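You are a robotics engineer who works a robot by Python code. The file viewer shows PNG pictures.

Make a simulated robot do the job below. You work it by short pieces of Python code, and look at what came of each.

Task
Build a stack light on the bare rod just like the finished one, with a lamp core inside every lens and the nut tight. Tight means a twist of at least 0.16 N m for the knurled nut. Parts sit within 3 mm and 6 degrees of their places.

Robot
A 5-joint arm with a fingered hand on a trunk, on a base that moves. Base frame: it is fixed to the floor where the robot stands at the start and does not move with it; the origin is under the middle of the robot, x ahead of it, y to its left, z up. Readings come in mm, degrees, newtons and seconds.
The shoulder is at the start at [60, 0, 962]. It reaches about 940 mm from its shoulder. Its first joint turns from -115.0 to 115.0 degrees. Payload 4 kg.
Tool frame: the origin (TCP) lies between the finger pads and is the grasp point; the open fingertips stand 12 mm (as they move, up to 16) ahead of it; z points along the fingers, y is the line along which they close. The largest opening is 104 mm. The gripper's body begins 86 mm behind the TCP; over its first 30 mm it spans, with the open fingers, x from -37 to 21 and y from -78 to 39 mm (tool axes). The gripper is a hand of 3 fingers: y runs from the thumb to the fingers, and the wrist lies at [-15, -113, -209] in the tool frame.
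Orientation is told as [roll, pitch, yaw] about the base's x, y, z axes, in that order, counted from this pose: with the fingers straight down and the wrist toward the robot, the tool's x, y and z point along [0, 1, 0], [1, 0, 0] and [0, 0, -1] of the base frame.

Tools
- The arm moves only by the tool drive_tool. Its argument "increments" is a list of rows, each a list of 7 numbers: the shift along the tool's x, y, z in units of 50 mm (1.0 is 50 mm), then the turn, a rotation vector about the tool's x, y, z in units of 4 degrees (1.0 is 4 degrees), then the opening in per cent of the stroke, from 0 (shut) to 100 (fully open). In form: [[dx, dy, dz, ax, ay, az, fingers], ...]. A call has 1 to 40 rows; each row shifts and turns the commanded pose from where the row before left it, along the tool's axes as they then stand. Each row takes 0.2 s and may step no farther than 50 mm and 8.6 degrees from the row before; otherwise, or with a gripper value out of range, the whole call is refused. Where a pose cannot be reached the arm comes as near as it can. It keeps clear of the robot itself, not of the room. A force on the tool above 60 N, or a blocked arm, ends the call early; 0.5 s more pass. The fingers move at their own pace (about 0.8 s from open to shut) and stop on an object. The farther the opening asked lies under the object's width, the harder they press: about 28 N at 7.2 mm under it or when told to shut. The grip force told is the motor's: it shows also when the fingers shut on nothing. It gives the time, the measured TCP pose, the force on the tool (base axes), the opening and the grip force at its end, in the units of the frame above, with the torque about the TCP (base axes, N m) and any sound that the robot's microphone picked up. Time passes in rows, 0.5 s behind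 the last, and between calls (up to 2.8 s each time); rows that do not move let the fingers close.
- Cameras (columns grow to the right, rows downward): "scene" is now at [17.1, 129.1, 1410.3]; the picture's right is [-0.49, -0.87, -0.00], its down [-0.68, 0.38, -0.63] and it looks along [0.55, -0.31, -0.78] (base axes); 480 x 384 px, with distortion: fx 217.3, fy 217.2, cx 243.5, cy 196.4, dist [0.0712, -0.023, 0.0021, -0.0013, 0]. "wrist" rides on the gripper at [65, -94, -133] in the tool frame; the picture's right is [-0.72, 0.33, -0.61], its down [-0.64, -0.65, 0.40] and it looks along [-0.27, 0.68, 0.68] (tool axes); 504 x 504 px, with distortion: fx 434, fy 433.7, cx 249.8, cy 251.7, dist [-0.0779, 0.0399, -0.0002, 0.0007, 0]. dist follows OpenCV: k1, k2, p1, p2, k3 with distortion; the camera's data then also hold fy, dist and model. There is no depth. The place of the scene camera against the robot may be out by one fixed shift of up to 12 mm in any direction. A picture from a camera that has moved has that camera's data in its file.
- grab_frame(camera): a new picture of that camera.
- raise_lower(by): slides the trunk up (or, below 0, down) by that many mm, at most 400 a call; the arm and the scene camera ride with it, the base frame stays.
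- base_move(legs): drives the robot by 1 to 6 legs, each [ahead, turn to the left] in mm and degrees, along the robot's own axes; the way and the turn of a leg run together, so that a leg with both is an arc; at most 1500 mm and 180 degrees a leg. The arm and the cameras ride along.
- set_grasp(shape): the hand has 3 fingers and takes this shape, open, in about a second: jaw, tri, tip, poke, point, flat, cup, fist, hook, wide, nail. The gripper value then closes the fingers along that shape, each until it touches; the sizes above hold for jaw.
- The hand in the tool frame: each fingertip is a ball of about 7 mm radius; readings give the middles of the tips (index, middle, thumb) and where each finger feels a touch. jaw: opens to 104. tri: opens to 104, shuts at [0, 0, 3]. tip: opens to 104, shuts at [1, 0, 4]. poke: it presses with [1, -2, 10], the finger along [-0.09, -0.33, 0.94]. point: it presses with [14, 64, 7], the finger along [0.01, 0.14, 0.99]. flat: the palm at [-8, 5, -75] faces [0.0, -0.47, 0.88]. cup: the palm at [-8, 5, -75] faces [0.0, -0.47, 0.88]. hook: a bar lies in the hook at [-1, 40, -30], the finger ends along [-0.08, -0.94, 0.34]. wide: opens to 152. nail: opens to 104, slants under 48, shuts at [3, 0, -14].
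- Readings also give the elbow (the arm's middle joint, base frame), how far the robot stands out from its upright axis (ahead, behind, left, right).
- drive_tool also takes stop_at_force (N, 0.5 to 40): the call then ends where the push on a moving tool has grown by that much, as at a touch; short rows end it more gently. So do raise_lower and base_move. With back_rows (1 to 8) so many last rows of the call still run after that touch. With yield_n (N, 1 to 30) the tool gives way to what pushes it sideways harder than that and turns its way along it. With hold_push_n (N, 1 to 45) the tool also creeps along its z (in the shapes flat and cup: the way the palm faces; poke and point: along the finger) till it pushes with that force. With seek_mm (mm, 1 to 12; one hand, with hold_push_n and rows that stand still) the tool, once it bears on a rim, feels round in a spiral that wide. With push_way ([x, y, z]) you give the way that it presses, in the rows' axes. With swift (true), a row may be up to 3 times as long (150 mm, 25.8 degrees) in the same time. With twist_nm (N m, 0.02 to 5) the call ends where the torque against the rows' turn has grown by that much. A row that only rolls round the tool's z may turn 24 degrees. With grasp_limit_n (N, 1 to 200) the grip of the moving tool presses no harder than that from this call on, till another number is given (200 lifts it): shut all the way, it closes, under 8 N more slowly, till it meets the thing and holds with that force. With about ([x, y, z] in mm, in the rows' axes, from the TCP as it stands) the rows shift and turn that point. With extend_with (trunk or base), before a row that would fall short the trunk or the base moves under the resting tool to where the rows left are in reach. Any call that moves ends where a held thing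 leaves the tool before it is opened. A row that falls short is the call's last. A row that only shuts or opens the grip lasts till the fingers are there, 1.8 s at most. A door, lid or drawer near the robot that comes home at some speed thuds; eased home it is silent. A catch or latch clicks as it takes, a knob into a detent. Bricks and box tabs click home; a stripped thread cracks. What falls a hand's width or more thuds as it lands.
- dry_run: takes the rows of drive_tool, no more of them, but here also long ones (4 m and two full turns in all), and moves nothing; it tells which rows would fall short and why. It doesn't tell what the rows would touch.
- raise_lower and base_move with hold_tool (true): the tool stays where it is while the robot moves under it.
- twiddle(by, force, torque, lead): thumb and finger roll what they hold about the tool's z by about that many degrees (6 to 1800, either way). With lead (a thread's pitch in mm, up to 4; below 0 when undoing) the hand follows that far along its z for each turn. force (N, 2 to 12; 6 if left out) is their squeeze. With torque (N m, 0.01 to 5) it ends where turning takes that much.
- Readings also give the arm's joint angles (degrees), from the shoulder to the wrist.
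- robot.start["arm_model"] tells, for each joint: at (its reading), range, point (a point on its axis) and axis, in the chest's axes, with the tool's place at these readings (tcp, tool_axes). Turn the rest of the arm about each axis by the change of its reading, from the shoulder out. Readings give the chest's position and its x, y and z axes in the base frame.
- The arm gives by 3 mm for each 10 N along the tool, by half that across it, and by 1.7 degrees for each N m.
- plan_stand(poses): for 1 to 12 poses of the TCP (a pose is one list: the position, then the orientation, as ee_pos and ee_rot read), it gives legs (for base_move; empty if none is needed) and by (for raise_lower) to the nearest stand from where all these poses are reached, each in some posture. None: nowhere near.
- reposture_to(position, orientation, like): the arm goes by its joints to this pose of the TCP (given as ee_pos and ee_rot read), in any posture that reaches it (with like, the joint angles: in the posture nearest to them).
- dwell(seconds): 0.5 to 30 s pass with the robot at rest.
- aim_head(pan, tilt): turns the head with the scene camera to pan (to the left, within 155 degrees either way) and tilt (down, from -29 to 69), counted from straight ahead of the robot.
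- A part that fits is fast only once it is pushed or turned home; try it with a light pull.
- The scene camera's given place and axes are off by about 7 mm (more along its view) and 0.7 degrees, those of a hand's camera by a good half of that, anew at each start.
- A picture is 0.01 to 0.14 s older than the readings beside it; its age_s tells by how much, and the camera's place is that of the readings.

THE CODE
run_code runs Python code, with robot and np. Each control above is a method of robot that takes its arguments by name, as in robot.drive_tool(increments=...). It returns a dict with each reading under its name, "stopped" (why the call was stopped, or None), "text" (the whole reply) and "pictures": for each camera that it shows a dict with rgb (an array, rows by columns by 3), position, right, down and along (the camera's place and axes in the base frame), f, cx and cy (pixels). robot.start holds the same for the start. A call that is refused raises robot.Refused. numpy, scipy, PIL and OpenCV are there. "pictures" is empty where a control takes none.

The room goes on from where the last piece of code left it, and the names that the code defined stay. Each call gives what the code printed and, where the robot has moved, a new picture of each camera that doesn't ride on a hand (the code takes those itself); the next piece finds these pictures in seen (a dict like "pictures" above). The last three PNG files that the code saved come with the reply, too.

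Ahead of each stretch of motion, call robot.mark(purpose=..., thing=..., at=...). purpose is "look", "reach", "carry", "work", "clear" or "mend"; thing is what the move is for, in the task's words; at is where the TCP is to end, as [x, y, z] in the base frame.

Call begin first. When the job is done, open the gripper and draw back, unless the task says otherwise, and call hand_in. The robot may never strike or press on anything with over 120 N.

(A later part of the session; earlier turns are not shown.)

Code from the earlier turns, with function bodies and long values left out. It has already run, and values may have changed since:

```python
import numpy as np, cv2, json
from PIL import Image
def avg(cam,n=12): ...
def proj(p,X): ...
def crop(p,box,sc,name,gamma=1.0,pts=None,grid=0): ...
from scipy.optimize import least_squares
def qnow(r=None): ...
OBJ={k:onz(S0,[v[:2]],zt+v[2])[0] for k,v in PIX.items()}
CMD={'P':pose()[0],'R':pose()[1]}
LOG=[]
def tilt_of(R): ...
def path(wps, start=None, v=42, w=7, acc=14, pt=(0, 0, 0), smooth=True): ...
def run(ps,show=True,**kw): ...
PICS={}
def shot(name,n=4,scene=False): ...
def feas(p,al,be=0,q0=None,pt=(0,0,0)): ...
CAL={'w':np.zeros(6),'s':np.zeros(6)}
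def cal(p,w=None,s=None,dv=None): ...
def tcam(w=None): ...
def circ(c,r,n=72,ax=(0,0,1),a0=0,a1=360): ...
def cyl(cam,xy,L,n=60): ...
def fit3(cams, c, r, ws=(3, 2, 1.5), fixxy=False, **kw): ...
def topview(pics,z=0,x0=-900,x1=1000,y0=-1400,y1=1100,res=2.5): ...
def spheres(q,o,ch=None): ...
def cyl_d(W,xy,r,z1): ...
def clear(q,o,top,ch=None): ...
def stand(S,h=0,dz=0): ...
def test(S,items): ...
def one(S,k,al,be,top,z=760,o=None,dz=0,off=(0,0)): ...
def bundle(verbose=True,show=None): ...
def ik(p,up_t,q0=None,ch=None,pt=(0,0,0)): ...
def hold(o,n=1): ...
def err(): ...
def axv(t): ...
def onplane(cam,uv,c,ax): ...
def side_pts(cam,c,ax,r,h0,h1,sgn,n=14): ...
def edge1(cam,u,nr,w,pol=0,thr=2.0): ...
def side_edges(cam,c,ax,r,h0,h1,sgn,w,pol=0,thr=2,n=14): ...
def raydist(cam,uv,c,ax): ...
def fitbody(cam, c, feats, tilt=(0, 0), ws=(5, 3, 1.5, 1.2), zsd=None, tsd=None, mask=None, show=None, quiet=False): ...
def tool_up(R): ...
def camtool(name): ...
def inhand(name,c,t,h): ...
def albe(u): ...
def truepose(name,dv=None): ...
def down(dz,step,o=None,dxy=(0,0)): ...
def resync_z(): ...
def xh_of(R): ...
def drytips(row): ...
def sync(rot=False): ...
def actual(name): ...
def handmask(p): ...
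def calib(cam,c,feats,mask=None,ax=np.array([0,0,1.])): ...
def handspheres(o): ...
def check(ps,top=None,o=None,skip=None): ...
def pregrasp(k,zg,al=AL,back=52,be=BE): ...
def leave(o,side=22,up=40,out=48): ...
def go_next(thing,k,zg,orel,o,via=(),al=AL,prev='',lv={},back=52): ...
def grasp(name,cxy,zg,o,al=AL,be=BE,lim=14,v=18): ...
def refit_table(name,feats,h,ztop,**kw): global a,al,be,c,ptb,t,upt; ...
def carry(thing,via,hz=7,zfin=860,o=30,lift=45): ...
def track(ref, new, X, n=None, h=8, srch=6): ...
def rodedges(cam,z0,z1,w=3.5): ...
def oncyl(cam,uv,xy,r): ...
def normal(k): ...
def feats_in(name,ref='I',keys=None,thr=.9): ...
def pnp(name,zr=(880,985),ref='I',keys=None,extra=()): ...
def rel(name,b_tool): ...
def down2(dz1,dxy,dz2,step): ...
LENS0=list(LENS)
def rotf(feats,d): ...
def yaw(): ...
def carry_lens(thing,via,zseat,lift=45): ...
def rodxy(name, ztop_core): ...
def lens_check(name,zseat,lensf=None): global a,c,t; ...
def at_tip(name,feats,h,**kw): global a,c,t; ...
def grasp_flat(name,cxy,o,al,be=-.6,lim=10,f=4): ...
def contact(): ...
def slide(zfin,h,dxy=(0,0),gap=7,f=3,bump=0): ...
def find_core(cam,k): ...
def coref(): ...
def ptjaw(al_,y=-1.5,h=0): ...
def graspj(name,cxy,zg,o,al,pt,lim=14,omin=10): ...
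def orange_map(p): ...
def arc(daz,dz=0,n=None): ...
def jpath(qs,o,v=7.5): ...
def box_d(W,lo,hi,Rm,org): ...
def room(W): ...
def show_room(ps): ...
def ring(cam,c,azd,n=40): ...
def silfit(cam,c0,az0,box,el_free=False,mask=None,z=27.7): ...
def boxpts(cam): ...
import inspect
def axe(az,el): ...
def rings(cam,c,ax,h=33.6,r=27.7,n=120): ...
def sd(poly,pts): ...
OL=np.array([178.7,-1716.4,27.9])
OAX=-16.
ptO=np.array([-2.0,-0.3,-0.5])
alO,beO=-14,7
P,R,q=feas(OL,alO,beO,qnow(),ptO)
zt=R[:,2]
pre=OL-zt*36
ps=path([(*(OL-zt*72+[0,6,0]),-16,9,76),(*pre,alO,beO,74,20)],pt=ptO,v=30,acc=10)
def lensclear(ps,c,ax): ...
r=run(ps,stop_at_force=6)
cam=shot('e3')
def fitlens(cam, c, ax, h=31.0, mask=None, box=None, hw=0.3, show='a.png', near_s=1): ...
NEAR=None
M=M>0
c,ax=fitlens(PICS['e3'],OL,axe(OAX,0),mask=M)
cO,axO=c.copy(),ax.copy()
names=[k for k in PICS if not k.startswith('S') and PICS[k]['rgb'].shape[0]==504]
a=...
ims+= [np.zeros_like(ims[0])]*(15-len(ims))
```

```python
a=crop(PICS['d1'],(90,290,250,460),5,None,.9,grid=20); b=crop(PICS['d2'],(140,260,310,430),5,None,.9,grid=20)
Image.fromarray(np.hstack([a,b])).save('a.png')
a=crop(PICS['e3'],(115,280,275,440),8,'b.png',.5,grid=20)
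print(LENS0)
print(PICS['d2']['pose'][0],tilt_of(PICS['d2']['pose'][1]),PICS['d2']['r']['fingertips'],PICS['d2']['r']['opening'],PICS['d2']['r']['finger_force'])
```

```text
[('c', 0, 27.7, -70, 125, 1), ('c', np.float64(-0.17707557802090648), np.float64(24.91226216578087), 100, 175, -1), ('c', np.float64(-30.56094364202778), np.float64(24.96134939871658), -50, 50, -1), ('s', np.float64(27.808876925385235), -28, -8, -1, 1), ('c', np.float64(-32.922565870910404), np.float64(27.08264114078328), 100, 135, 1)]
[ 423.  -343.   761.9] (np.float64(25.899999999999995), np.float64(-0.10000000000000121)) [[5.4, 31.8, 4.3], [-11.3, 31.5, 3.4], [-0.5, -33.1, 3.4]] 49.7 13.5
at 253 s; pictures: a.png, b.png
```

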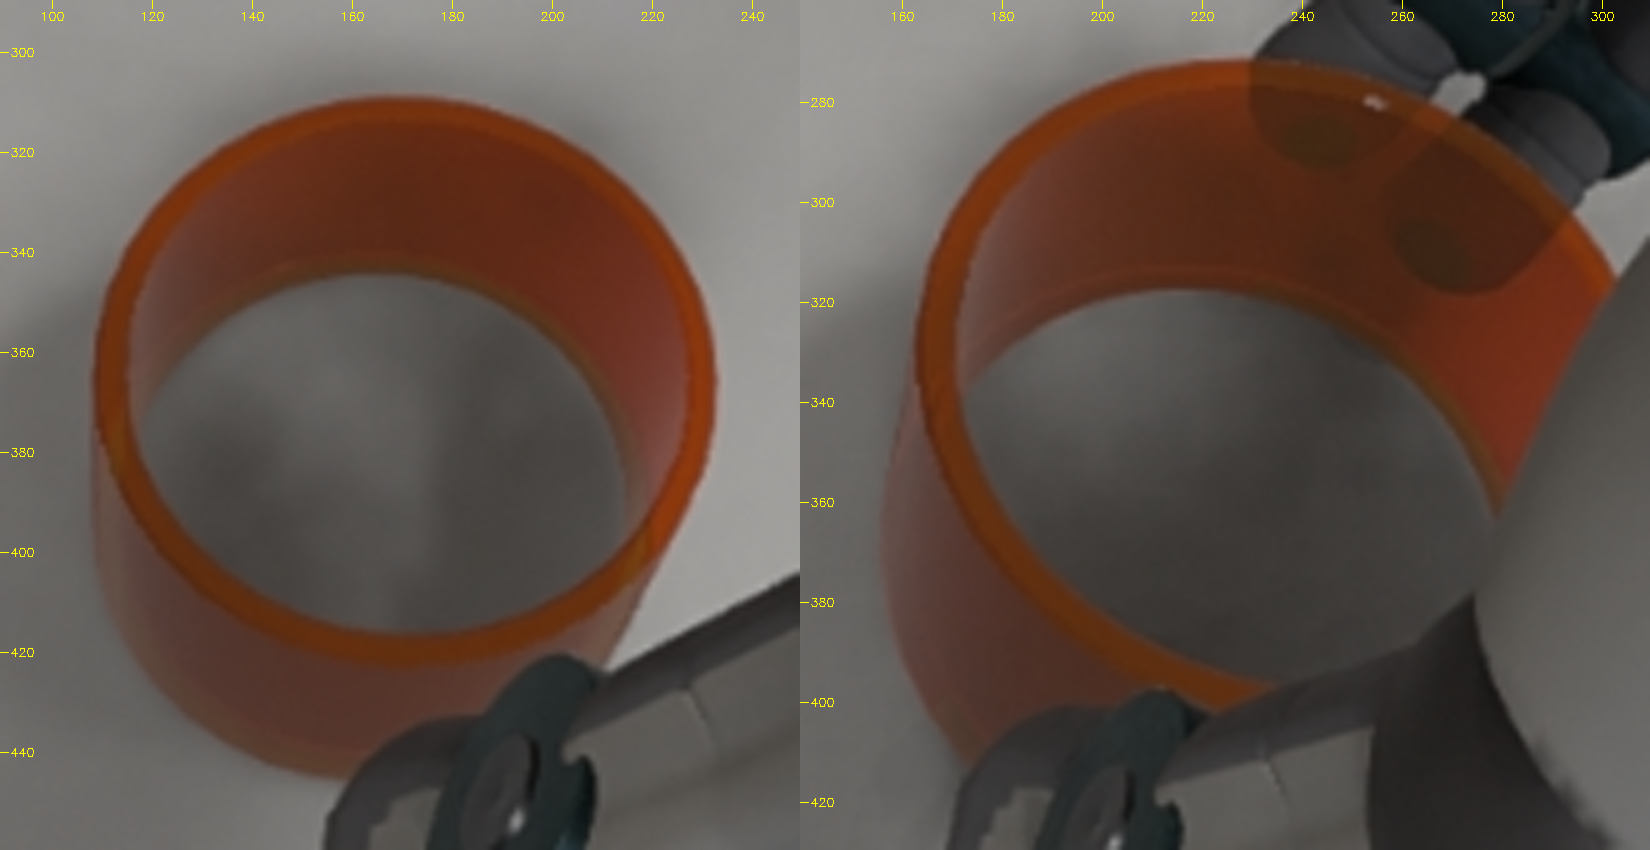

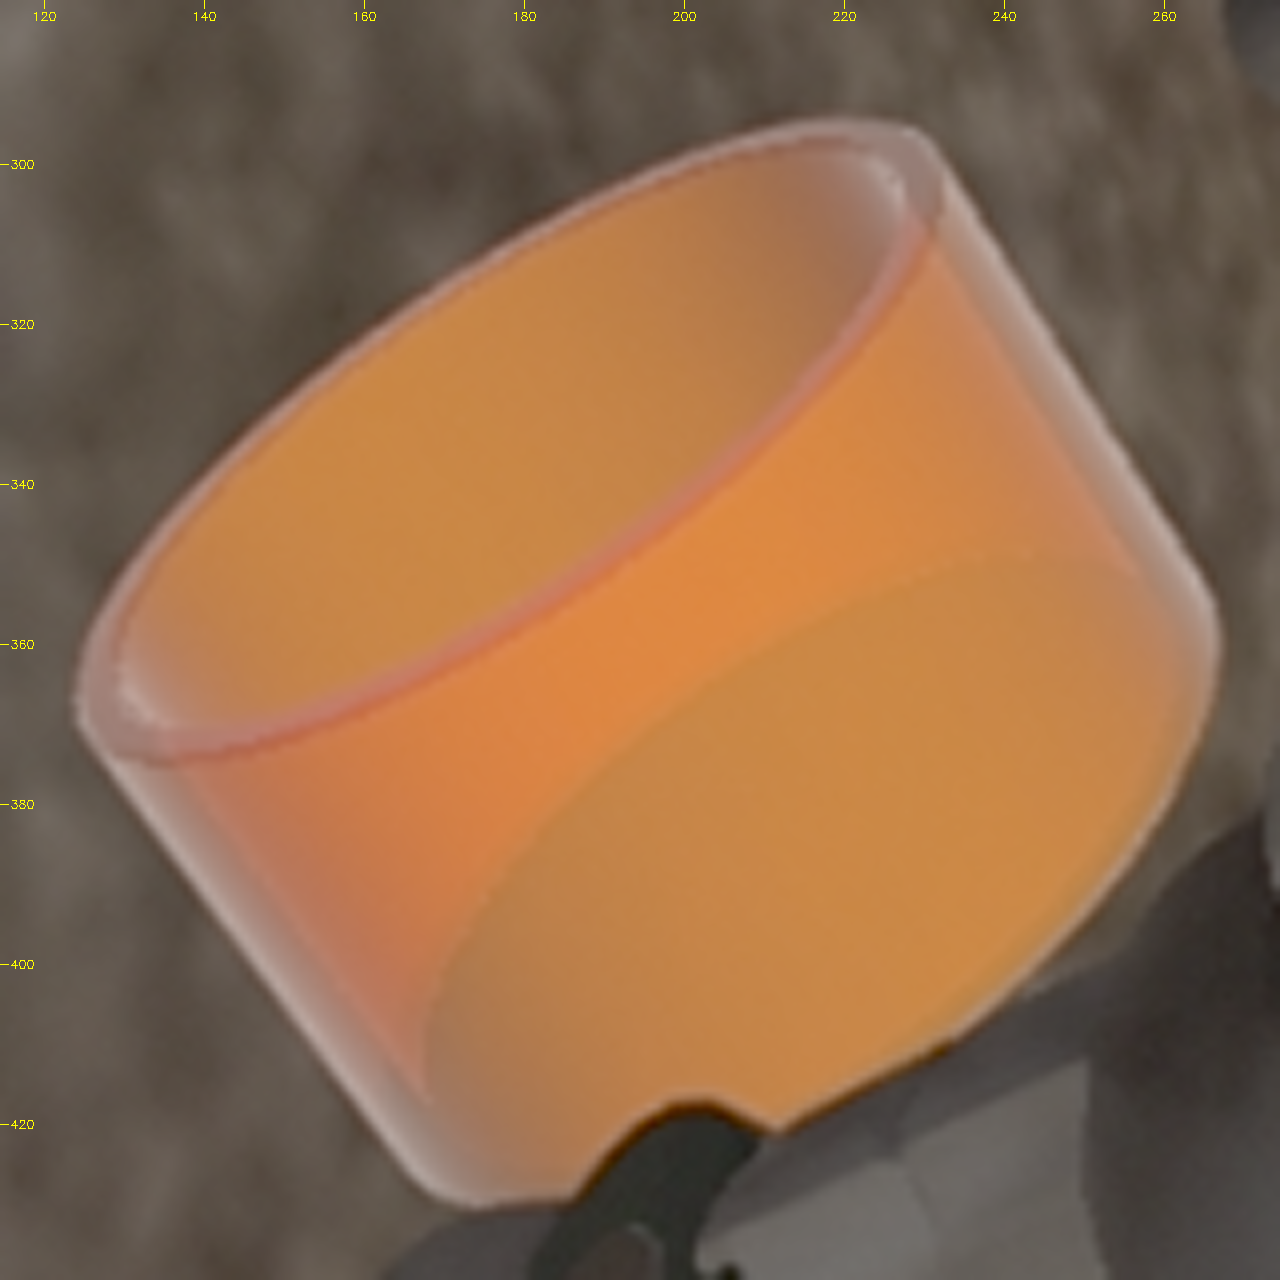

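```python
cam=PICS['d2']; P,R=camtool('d2')
F=[('c',0,27.7,0,360,1),('c',0,24.9,0,360,-1)]
# top rim points by hand from the enlarged picture (outer edge)
pts=np.array([(916,360),(925,270),(975,170),(1070,98),(1200,60),(1330,66),(1450,110),(1560,200),(1612,272),(940,460),(1000,560),(1090,645),(1190,703)],float)
pts=np.c_[140+(pts[:,0]-800)/5-.5,260+pts[:,1]/5-.5]
def f(x): return np.r_[sd(proj(cam,circ(x[:3],27.7,180,axv(x[3:]))),pts),x[3:]*.05]
s=least_squares(f,np.r_[422,-339,773,0,0],jac=lambda x:np.stack([(f(x+d)-f(x-d))/.1 for d in np.eye(5)*.05],1)); print(s.x,np.abs(s.fun).mean())
ct=R.T@(s.x[:3]-P); at=R.T@axv(s.x[3:]); print('top centre in tool',ct,at)
for t in np.array(cam['r']['fingertips']):
    d=t-ct; h=d@at; print('tip h',h.round(1),'rad',np.linalg.norm(d-h*at).round(1),(d-h*at).round(1))
P,R=camtool('e3'); print('now lens in tool',R.T@(cO-P),R.T@axO, 'cam-cmd',P-CMD['P'],'read-cmd',PICS['e3']['pose'][0]-CMD['P'])
```

```text
[ 422.52 -336.42  776.44   -1.19   -1.69] 0.32238752083371264
top centre in tool [  6.05  -6.91 -12.31] [ 0.41  0.03 -0.91]
tip h -14.4 rad 39.6 [ 5.3 39.1  3.5]
tip h -20.5 rad 40.0 [-8.9 38.9 -3. ]
tip h -17.7 rad 25.8 [  0.8 -25.7  -0.4]
now lens in tool [-1.55 -0.7  33.5 ] [ 0.95  0.2  -0.22] cam-cmd [ 1.26 -0.62  0.63] read-cmd [-0.72 -0.57  1.45]
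at 253 s; pictures: none, as the robot has not moved
```

```python
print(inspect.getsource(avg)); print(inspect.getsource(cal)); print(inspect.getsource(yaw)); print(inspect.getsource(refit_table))
cam=PICS['d2']; P,R=camtool('d2'); yw=np.degrees(np.arctan2(R[1,1],R[0,1])); print('yaw',yw)
M2=np.zeros((504,504),np.uint8); cv2.fillPoly(M2,[np.array([(165,430),(170,410),(185,397),(212,393),(224,398),(262,385),(274,372),(280,345),(300,310),(320,290),(504,290),(504,504),(150,504)])],1); M2=M2>0
for zsd in(None,.05):
    c,t=fitbody(cam,np.array([422.5,-339.5,773.]),[('c',0,27.7,0,360,0),('c',0,24.9,0,360,0),('c',-30.6,24.9,*(np.array([-50,50])+yw+42),-1)],mask=M2,ws=(3,2,1.5,1.2),zsd=zsd,show='a.png' if zsd is None else 'b.png')
    ct=R.T@(c-P); at=R.T@axv(t); print('top centre in tool',ct,at)
    for t in np.array(cam['r']['fingertips']):
        d=t-ct; h=d@at; print('tip h',h.round(1),'rad',np.linalg.norm(d-h*at).round(1),(d-h*at).round(1))
```

```text
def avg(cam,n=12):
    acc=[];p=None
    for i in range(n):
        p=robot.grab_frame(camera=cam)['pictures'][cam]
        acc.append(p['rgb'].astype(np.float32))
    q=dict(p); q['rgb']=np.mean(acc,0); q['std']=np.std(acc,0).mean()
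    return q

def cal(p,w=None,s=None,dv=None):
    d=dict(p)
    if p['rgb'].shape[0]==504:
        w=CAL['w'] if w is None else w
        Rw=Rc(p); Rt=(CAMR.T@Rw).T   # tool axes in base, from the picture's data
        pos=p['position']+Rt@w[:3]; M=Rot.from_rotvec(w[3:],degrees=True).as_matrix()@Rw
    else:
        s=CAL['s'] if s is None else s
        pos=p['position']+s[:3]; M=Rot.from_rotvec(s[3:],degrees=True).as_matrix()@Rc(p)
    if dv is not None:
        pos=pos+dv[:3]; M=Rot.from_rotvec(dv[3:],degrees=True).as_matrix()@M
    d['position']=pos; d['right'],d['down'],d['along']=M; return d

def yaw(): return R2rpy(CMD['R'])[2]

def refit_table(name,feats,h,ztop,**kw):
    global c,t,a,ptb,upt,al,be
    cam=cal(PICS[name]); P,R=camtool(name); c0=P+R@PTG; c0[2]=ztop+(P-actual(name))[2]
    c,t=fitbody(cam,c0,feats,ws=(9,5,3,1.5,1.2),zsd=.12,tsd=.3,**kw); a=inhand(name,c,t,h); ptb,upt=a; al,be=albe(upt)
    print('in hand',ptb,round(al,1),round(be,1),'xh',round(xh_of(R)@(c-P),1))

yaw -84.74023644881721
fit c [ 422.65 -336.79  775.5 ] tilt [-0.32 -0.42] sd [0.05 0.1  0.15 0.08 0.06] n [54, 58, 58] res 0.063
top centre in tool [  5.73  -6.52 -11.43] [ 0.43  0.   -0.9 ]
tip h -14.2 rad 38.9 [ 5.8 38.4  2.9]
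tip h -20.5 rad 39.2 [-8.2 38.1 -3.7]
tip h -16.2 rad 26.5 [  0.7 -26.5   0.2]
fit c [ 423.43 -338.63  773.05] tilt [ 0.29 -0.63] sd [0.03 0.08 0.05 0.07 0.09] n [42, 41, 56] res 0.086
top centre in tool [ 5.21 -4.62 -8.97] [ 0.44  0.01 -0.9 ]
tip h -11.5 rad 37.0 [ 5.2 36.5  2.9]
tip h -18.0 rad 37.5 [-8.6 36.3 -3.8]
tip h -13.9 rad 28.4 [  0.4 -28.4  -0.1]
at 253 s; pictures: a.png, b.png
```

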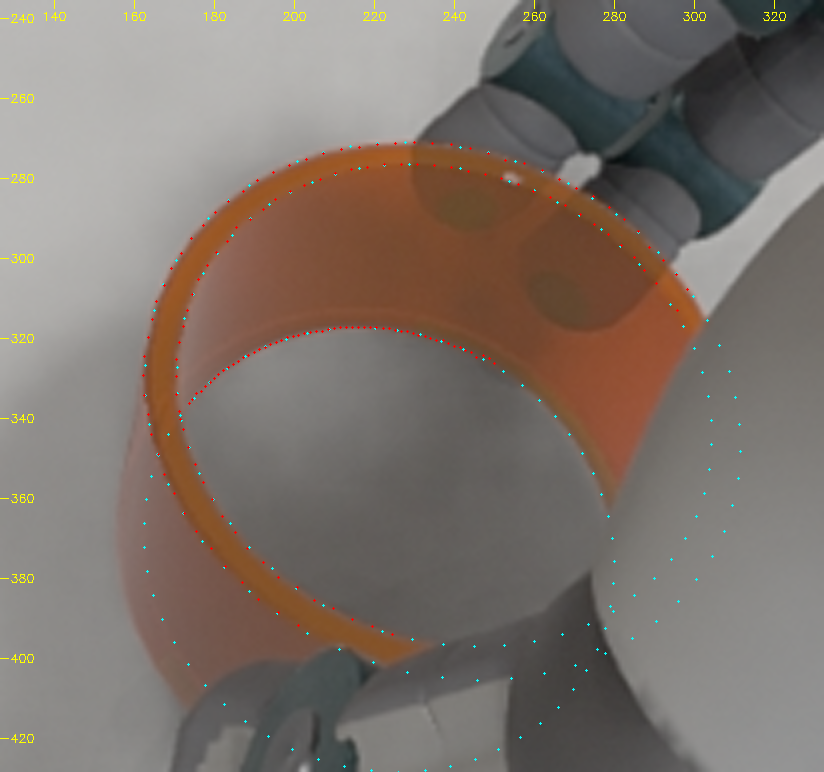

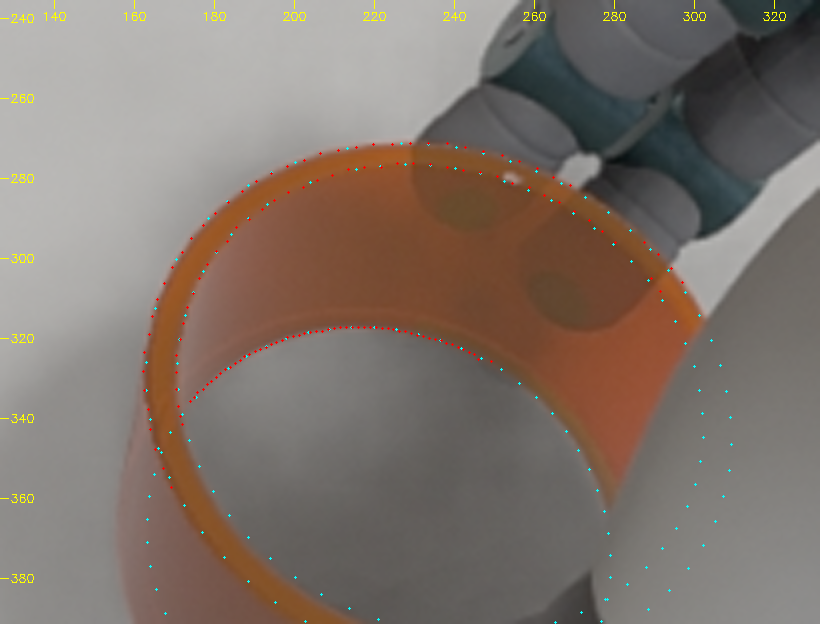

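```python
print(CAL)
cam=cal(PICS['d2']); P,R=camtool('d2')
c,t=fitbody(cam,np.array([422.5,-340.5,773.]),[('c',0,27.7,0,360,0),('c',0,24.9,0,360,0),('c',-30.6,24.9,*(np.array([-50,50])+yw+42),-1)],mask=M2,ws=(5,3,2,1.5,1.2),show='b.png')
ct=R.T@(c-P); at=R.T@axv(t); print('top centre in tool',ct,at)
for t in np.array(cam['r']['fingertips']):
    d=t-ct; h=d@at; print('tip h',h.round(1),'rad',np.linalg.norm(d-h*at).round(1),(d-h*at).round(1))
cO,axO=fitlens(cal(PICS['e3']),OL,axe(OAX,0),mask=M)
P,R=camtool('e3'); print('now lens in tool',R.T@(cO-P),R.T@axO)
c2,ax2=fitlens(cal(PICS['e2']),OL,axe(OAX,0),show=None)
```

```text
{'w': array([-1.41,  3.67,  3.21, -0.21, -0.16,  0.32]), 's': array([1.16, 1.16, 0.27, 0.42, 0.79, 0.18])}
fit c [ 422.86 -341.09  772.41] tilt [-0.09 -0.13] sd [0.05 0.1  0.15 0.07 0.06] n [54, 59, 57] res 0.063
top centre in tool [ 4.22 -2.21 -8.74] [ 0.43 -0.   -0.9 ]
tip h -11.2 rad 34.7 [ 6.1 34.   2.9]
tip h -17.7 rad 34.8 [-7.9 33.7 -3.8]
tip h -13.0 rad 30.9 [  0.9 -30.9   0.4]
c [  187.15 -1711.36    37.54] ax [ 0.97 -0.23 -0.01] az -13.5 el -0.6 h 27.0 res 0.4
now lens in tool [ 2.2  -5.45 24.45] [ 0.96  0.16 -0.21]
c [  177.71 -1719.53    28.95] ax [ 0.96 -0.27  0.  ] az -15.8 el 0.2 h 30.9 res 0.09
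at 253 s; pictures: b.png, a.png
```

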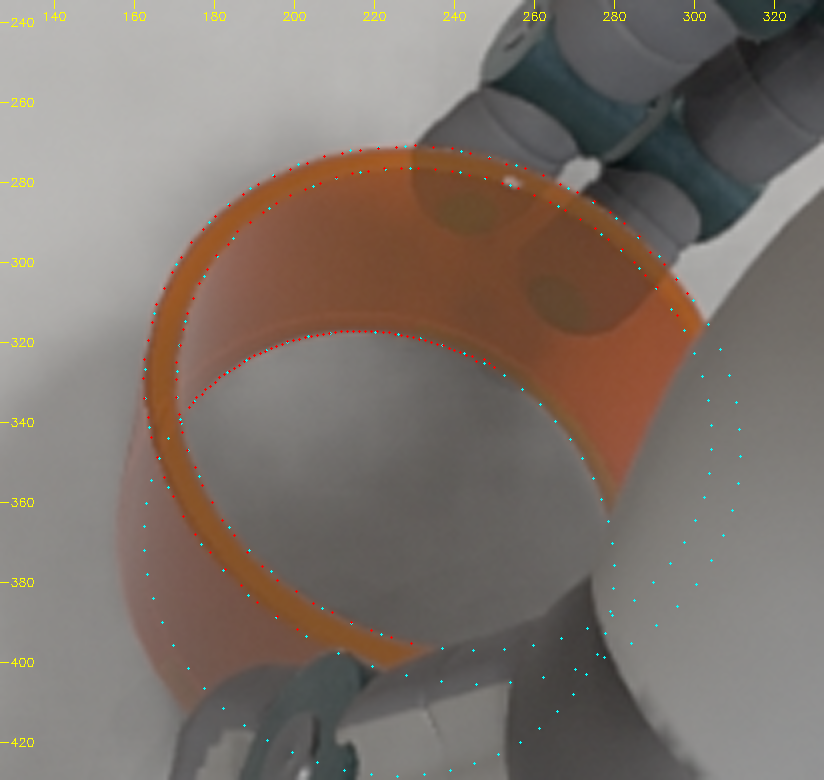

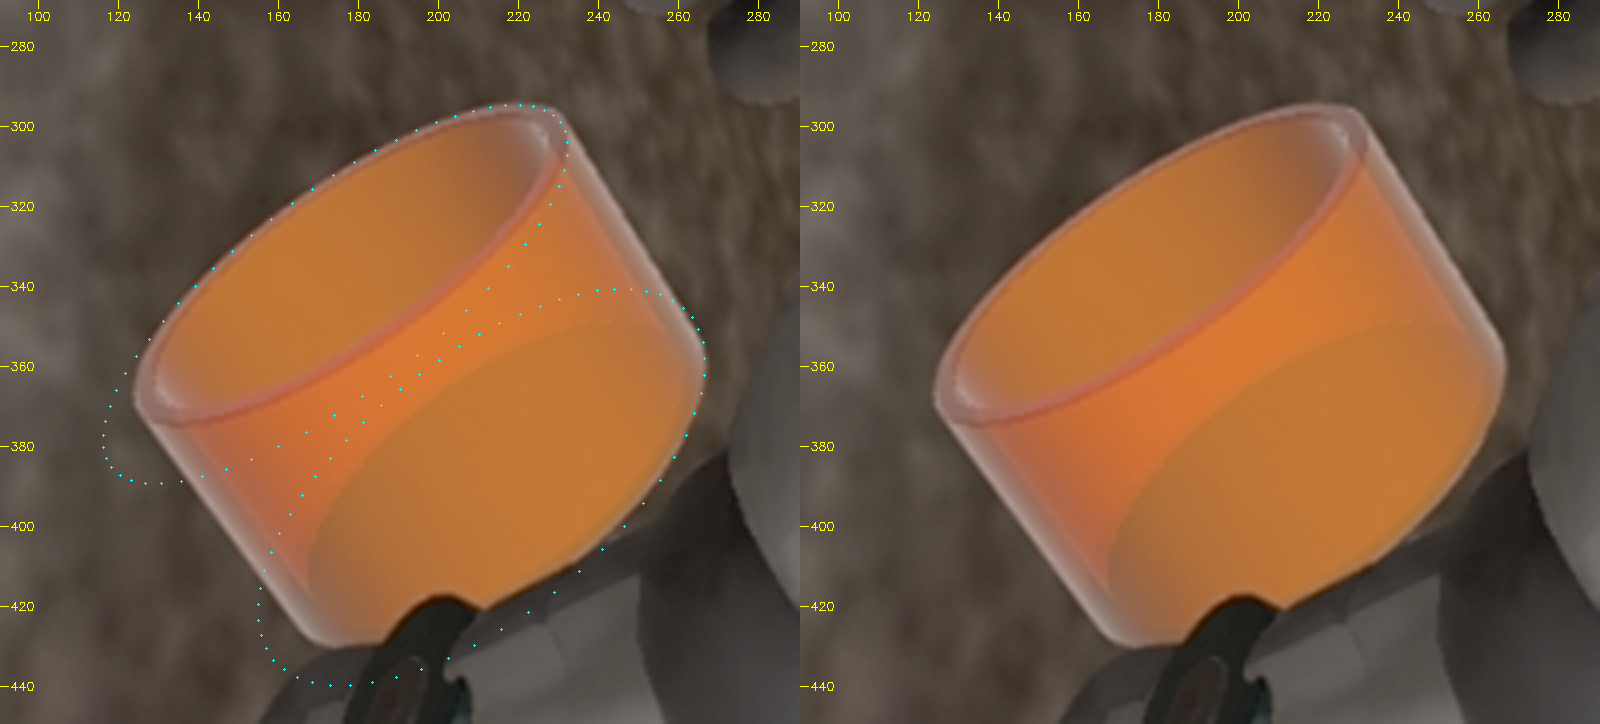

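```python
cO,axO=fitlens(cal(PICS['e3']),np.array([178.3,-1720,27.5]),axe(OAX,0),mask=M)
P,R=camtool('e3'); print('now lens in tool',R.T@(cO-P),R.T@axO)
last=None
for r in LOG:
    if r.get('finger_force',0)>1:
        k=(round(r['opening']),round(r['finger_force']),r['shape'])
        if k!=last: print(r['t'],r['opening'],r['finger_force'],r['shape'],r['fingertips'])
        last=k
```

```text
c [  178.29 -1721.11    28.73] ax [ 0.96 -0.27  0.01] az -15.7 el 0.4 h 30.8 res 0.07
now lens in tool [-3.23  3.77 36.14] [ 0.95  0.2  -0.22]
29.3 16.7 10.7 jaw [[6.4, 12.5, 4.4], [-11.4, 14.1, 4.9], [-0.3, -19.5, 2.4]]
32.1 15.1 15.0 jaw [[5.7, 12.6, 4.3], [-11.4, 14.1, 4.9], [0.4, -18.5, 3.0]]
41.8 14.1 15.0 jaw [[5.7, 12.6, 4.3], [-12.1, 12.9, 2.8], [0.4, -18.5, 3.0]]
43.9 14.9 14.7 jaw [[5.7, 11.0, 3.7], [-11.1, 13.5, 3.3], [-1.4, -18.0, 3.7]]
52.1 50.6 8.6 jaw [[5.8, 28.0, 4.0], [-10.9, 31.4, 4.2], [0.6, -38.0, 2.5]]
55.7 46.0 15.1 jaw [[6.1, 26.9, 4.1], [-10.8, 29.2, 3.0], [0.1, -33.8, 3.7]]
58.3 45.3 14.7 jaw [[6.1, 26.9, 4.1], [-10.8, 29.2, 3.0], [-0.8, -33.8, 2.3]]
60.4 45.8 15.1 jaw [[6.1, 26.9, 4.1], [-10.8, 29.2, 3.0], [-0.8, -33.8, 2.3]]
76.0 49.7 14.4 tip [[0.0, 30.0, 4.6], [-8.7, -3.6, -49.7], [-0.3, -32.4, 2.5]]
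77.2 47.6 14.0 tip [[0.0, 30.0, 4.6], [-9.2, -3.0, -57.7], [0.0, -32.5, 3.6]]
84.4 46.8 14.0 tip [[0.0, 30.0, 4.6], [-8.3, -2.5, -58.5], [-1.1, -32.1, 2.6]]
93.2 19.2 13.8 tip [[0.4, 14.5, 4.7], [-9.2, -3.2, -53.5], [0.5, -19.7, 2.2]]
108.6 48.7 10.7 tip [[1.0, 32.1, 4.3], [-9.1, -3.2, -52.2], [0.4, -32.4, 3.3]]
113.4 48.4 11.0 tip [[-0.8, 31.6, 4.0], [-8.9, -1.9, -57.4], [0.4, -32.4, 3.3]]
123.0 46.7 14.3 tip [[0.2, 30.3, 3.9], [-8.4, -4.6, -53.2], [1.4, -33.5, 3.0]]
130.6 47.4 10.4 tip [[0.2, 29.4, 4.3], [-8.2, -3.4, -53.7], [-0.3, -33.5, 3.5]]
149.3 0.0 13.3 tip [[1.8, 1.9, 4.8], [-9.0, -4.1, -47.0], [-1.7, -8.0, 3.8]]
160.8 18.2 8.9 jaw [[5.8, 15.1, 3.7], [-10.4, 17.8, 4.4], [-0.3, -15.6, 3.2]]
164.3 17.5 13.0 jaw [[6.5, 14.8, 3.9], [-11.3, 16.2, 4.9], [-0.3, -15.6, 3.2]]
169.6 17.5 12.4 jaw [[6.5, 14.8, 3.9], [-12.4, 15.5, 2.7], [0.0, -15.7, 3.4]]
171.5 15.9 13.5 jaw [[5.4, 13.9, 3.8], [-11.3, 15.6, 2.8], [0.7, -16.1, 3.9]]
173.1 16.0 13.1 jaw [[5.4, 13.9, 3.8], [-11.3, 15.6, 2.8], [0.7, -16.1, 3.9]]
181.0 49.7 13.5 jaw [[5.4, 31.8, 4.3], [-11.3, 31.5, 3.4], [-0.5, -33.1, 3.4]]
188.4 0.0 14.0 jaw [[7.8, 1.2, 3.7], [-10.5, 2.0, 2.3], [-1.7, -3.1, 2.3]]
at 253 s; pictures: a.png
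```

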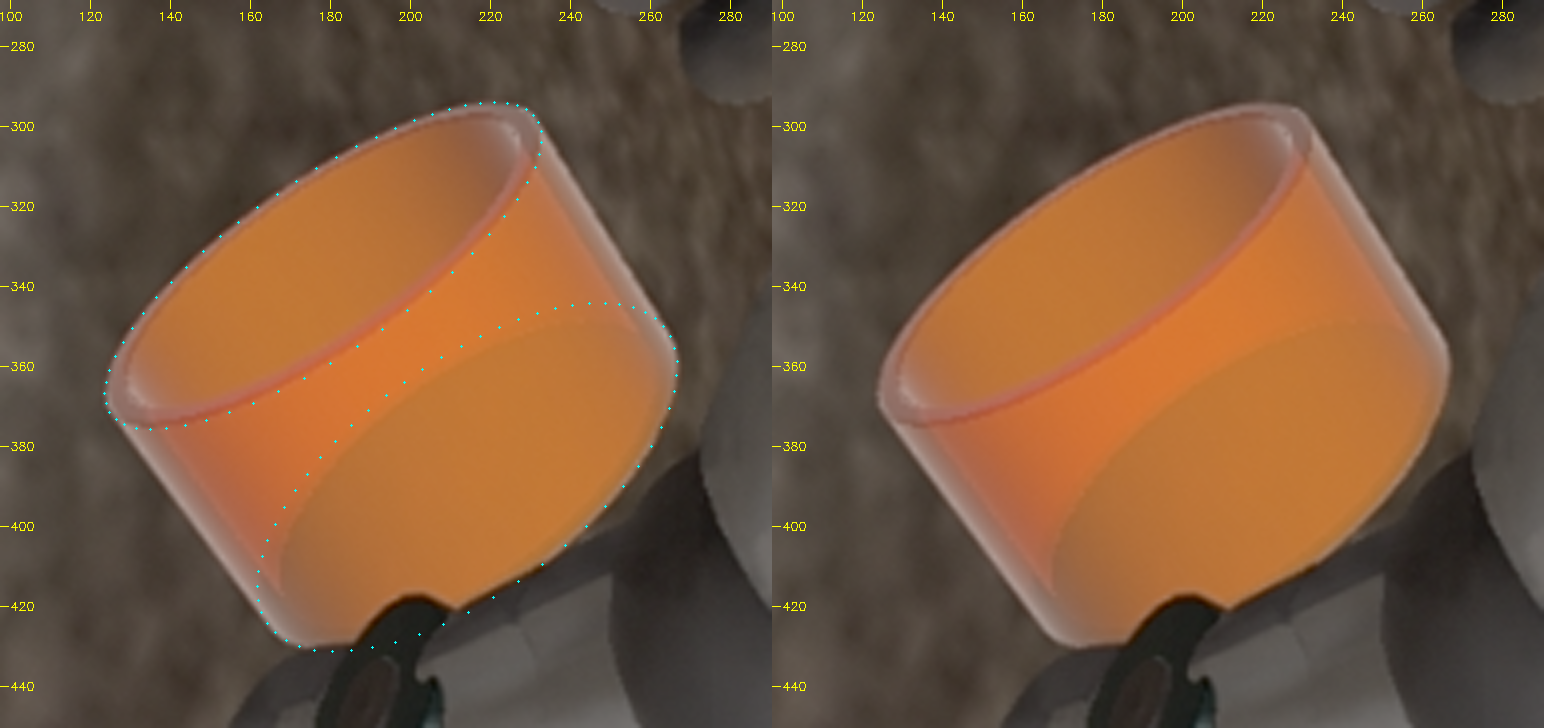

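```python
ptO=np.array([-1.5,-1,2.]); e=camtool('e3')[0]-CMD['P']; e[2]=(actual('e3')-CMD['P'])[2]*.5+e[2]*.5
tg=cO-e
ps=path([(*(tg-zt*20),alO,beO,72,16),(*tg,alO,beO,70,14)],pt=ptO,acc=8); show_room(ps); print(lensclear(ps,cO-e,axO))
r=run(ps,stop_at_force=5); assert not r['stopped']
cam=shot('e4')
P,R=camtool('e4')
a=crop(cal(cam),(100,200,400,500),3,'a.png',.6,grid=20,pts=np.vstack(rings(cal(cam),cO,axO,30.8,n=60)))
print(R.T@(cO-P))
```

```text
{'rail': 5, 'leg': 55, 'top': 142, 'bin': 32, 'floor': 12, 'wall': 279}
6.175818299899429
t 254.4 stop None pos [178.0, -1721.6, 30.4] rot [-14.1, -7.0, -94.6] F [0.3, -0.6, 0.1] T [-0.01, -0.02, -0.01] open 73.3 grip 0.0
    fingertips: [[5.6, 43.0, 3.6], [-11.2, 43.4, 4.2], [0.4, -43.8, 2.8]]
    joints allow a turn about the tool's z of: [0.0, 0.0]
    stops so far: 1
   rows 4 err [-0.89 -0.16  0.82] [0.01 0.1  0.15] chest [376.2, -1025.5, 491.5] q [ 66.   81.1  68.1 -15.1 -19.7]
[-2.11  0.18  1.27]
at 254 s; pictures: scene, a.png
```

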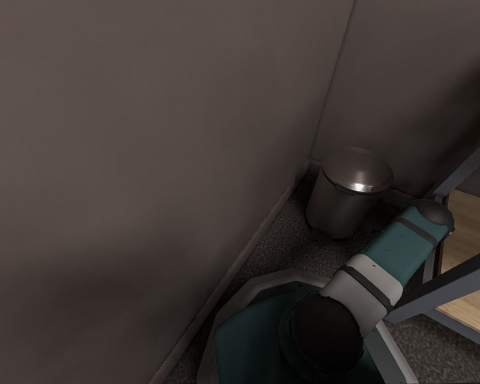

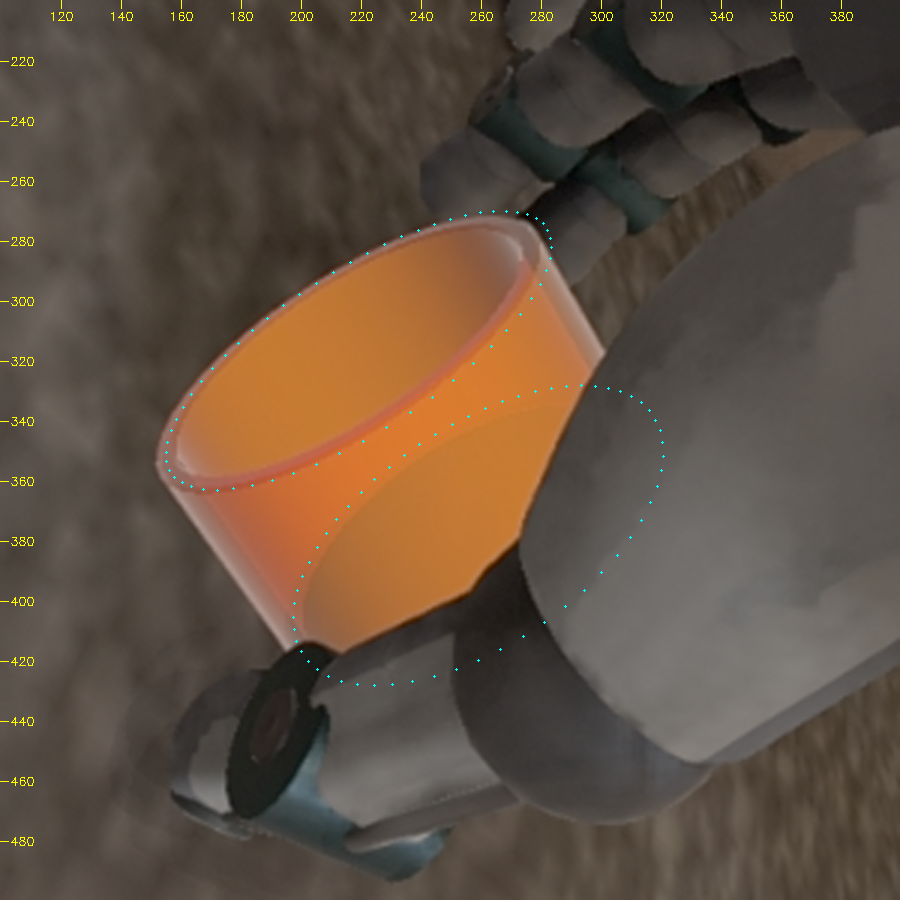

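```python
def polymask(p): 
    M=np.zeros((504,504),np.uint8); cv2.fillPoly(M,[np.array(p)],1); return M>0
M4=polymask([(150,440),(170,420),(195,408),(212,410),(252,392),(268,375),(280,335),(300,305),(504,305),(504,504),(150,504)])
c4,ax4=fitlens(cal(PICS['e4']),cO+R@[0,-1,1],axO,h=30.8,hw=5,mask=M4)
P,R=camtool('e4'); l=R.T@(c4-P); print(l,R.T@ax4)
if abs(l[2]-2.2)<1.3 and abs(l[0]+1.5)<2.5:
    r=run(hold(0),grasp_limit_n=5); assert not r['stopped']
    cam=shot('e5')
    crop(cal(cam),(100,200,400,500),3,'b.png',.6,grid=20,pts=np.vstack(rings(cal(cam),c4,ax4,30.8,n=60)))
```

```text
c [  178.61 -1720.33    27.65] ax [ 0.96 -0.27  0.01] az -15.7 el 0.4 h 30.8 res 0.08
[-1.63 -0.75  2.15] [ 0.96  0.19 -0.22]
t 255.7 stop None pos [178.0, -1721.8, 30.5] rot [-14.1, -7.0, -94.6] F [-0.5, 0.0, 0.2] T [0.01, 0.0, 0.01] open 54.8 grip 4.6
    mean force: [-0.09, -0.2, -0.03]
    fingertips: [[5.1, 33.2, 4.2], [-11.1, 28.9, 4.9], [-0.5, -39.3, 2.5]]
    touch: [-, [-9.5, 22.8, 4.7], [-1.3, -31.3, 2.1]]
    joints allow a turn about the tool's z of: [0.0, 0.0]
    stops so far: 1
   rows 1 err [-0.89 -0.36  0.92] [0.01 0.1  0.15] chest [376.2, -1025.5, 491.5] q [ 66.   81.1  68.1 -15.1 -19.7]
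at 256 s; pictures: scene, a.png, b.png
```

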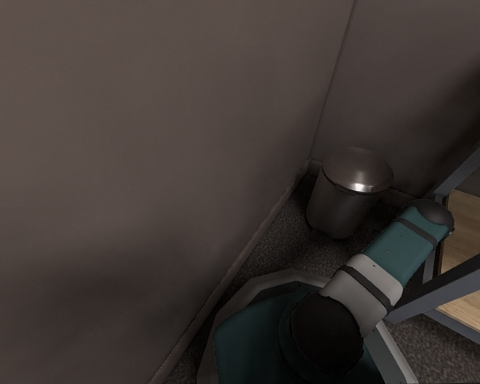

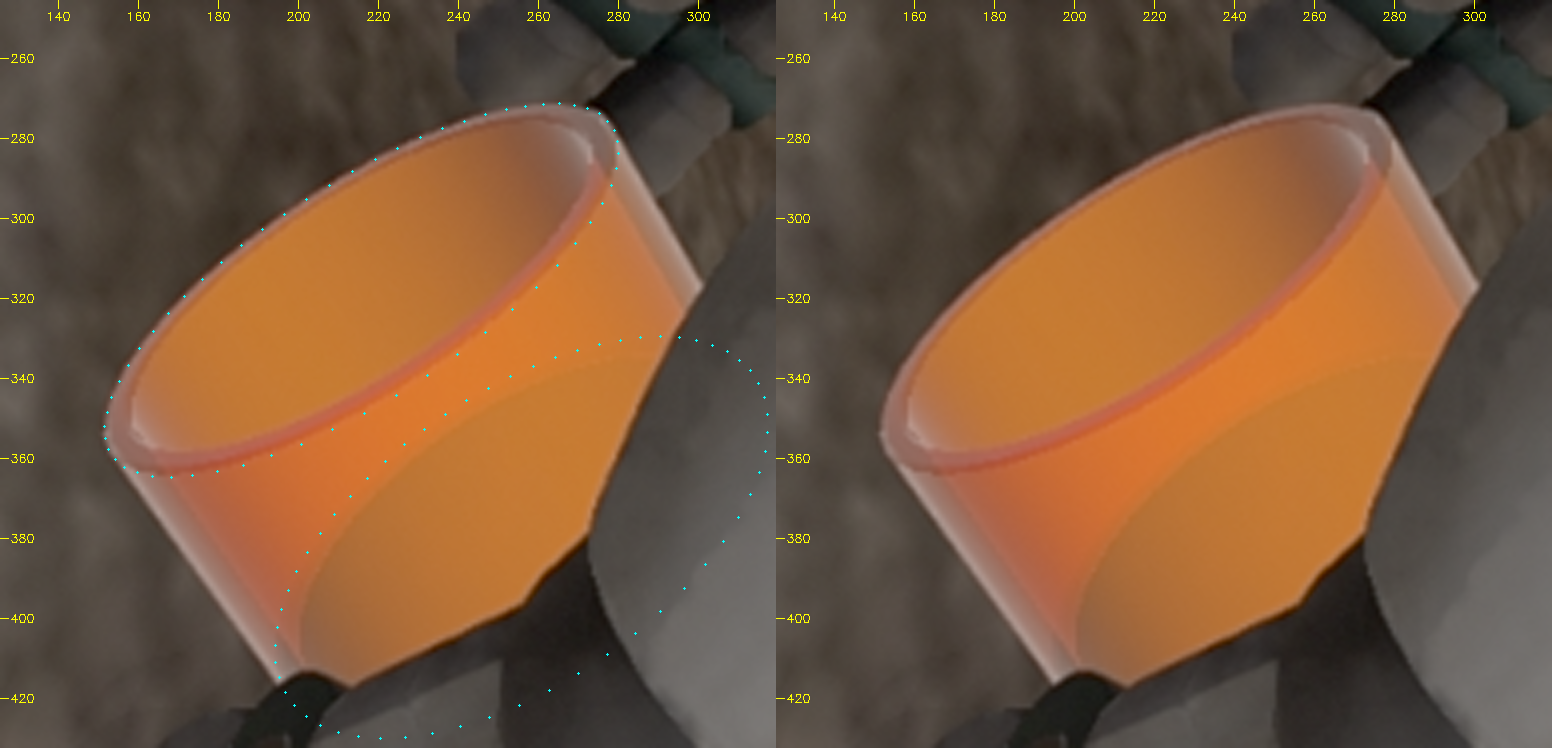

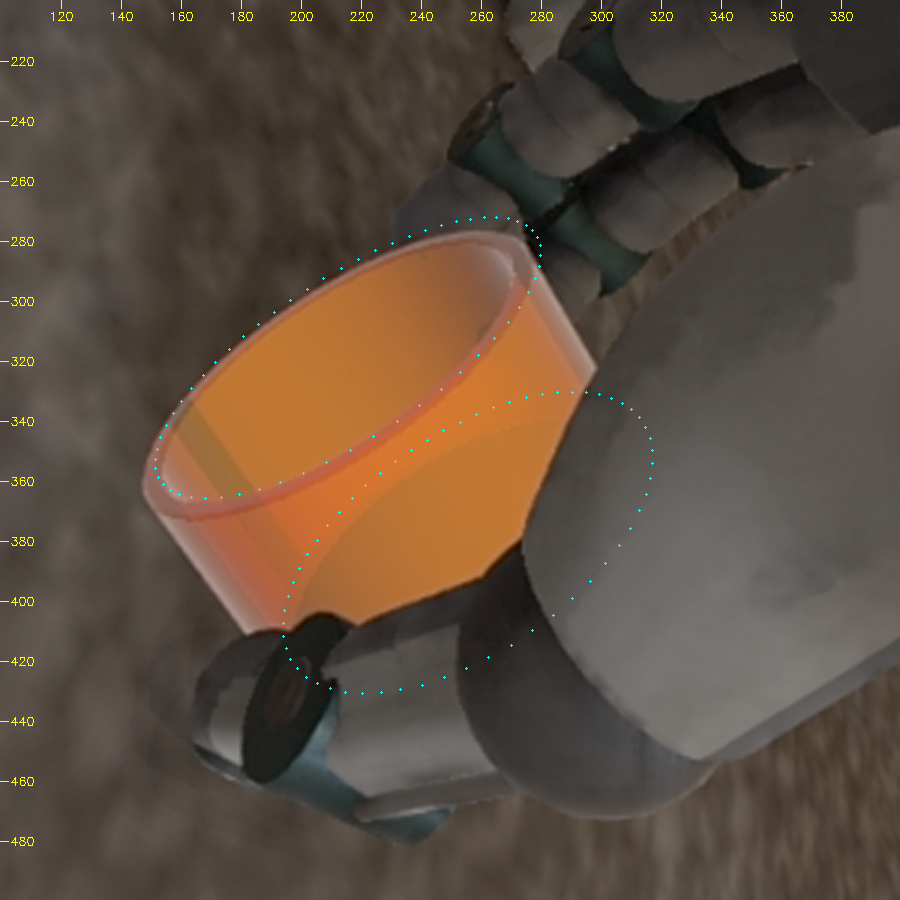

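```python
M5=polymask([(150,440),(168,408),(195,400),(215,400),(255,386),(268,375),(280,335),(298,312),(504,305),(504,504),(150,504)])
def lens_in_hand(name,l,a,mask=None,show='a.png'):
    P,R=camtool(name); c_,a_=fitlens(cal(PICS[name]),P+R@l,R@a,h=30.8,hw=5,mask=M5 if mask is None else mask,show=show)
    l,a=R.T@(c_-P),R.T@a_; print('in tool',l,a,'albe',np.round(albe(a),1))
    for t in np.array(PICS[name]['r']['fingertips']):
        d=t-l; h=d@a; print('  tip h',h.round(1),'rad',np.linalg.norm(d-h*a).round(1),(d-h*a).round(1))
    return l,a
lO,aO=lens_in_hand('e5',l+[0,-3.5,.5],R.T@ax4)
```

```text
c [  179.25 -1717.17    27.55] ax [ 0.97 -0.26  0.01] az -15.1 el 0.4 h 30.8 res 0.08
in tool [-1.41 -4.14  1.96] [ 0.96  0.18 -0.23] albe [76.7 10.3]
  tip h 12.4 rad 35.9 [-5.4 35.1  5. ]
  tip h -4.0 rad 34.3 [-5.8 33.8  2. ]
  tip h -5.5 rad 34.7 [  6.2 -34.2  -0.7]
at 256 s; pictures: a.png
```

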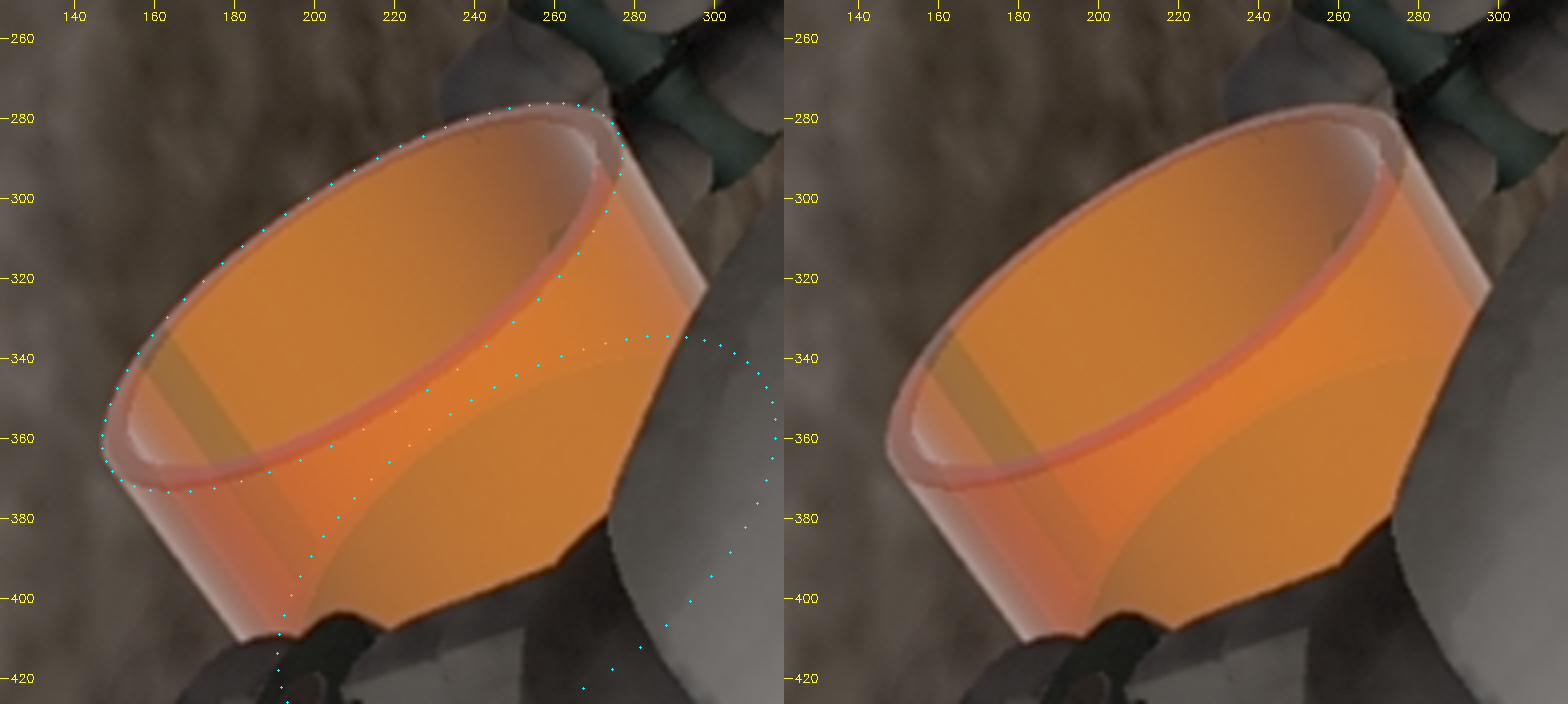

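```python
robot.mark(purpose='mend',thing='orange lens (lift it off the floor)',at=[float(v) for v in CMD['P']-zt*24])
P0=CMD['P'].copy()
ps=hold(0,2)+path([(*(P0-zt*24),alO,beO,0,8)],acc=8)
r=run(ps); assert not r['stopped']
shot('e6'); lO,aO=lens_in_hand('e6',lO,aO)
```

```text
t 257.4 stop None pos [184.0, -1719.1, 53.2] rot [-13.9, -7.1, -94.5] F [0.9, -0.7, -1.0] T [-0.02, 0.03, -0.01] open 52.2 grip 4.5
    fingertips: [[5.4, 30.6, 3.2], [-10.4, 30.5, 4.4], [0.4, -36.6, 2.7]]
    touch: [[7.6, 27.1, 2.4], [-9.6, 23.5, 4.1], [-0.9, -31.3, 1.7]]
    joints allow a turn about the tool's z of: [0.0, 0.0]
    stops so far: 1
   rows 6 err [-0.92 -0.    0.51] [-0.11 -0.09 -0.12] chest [376.2, -1025.5, 491.5] q [ 65.7  77.   72.6 -15.6 -19.4]
c [  184.45 -1715.8     51.42] ax [ 0.97 -0.23  0.05] az -13.5 el 2.6 h 30.8 res 0.11
in tool [-1.55 -3.28  1.51] [ 0.95  0.16 -0.26] albe [74.5  9.3]
  tip h 11.6 rad 32.6 [-4.1 32.   4.8]
  tip h -3.7 rad 34.8 [-5.3 34.4  1.9]
  tip h -3.8 rad 33.2 [  5.6 -32.7   0.2]
at 257 s; pictures: scene, a.png
```

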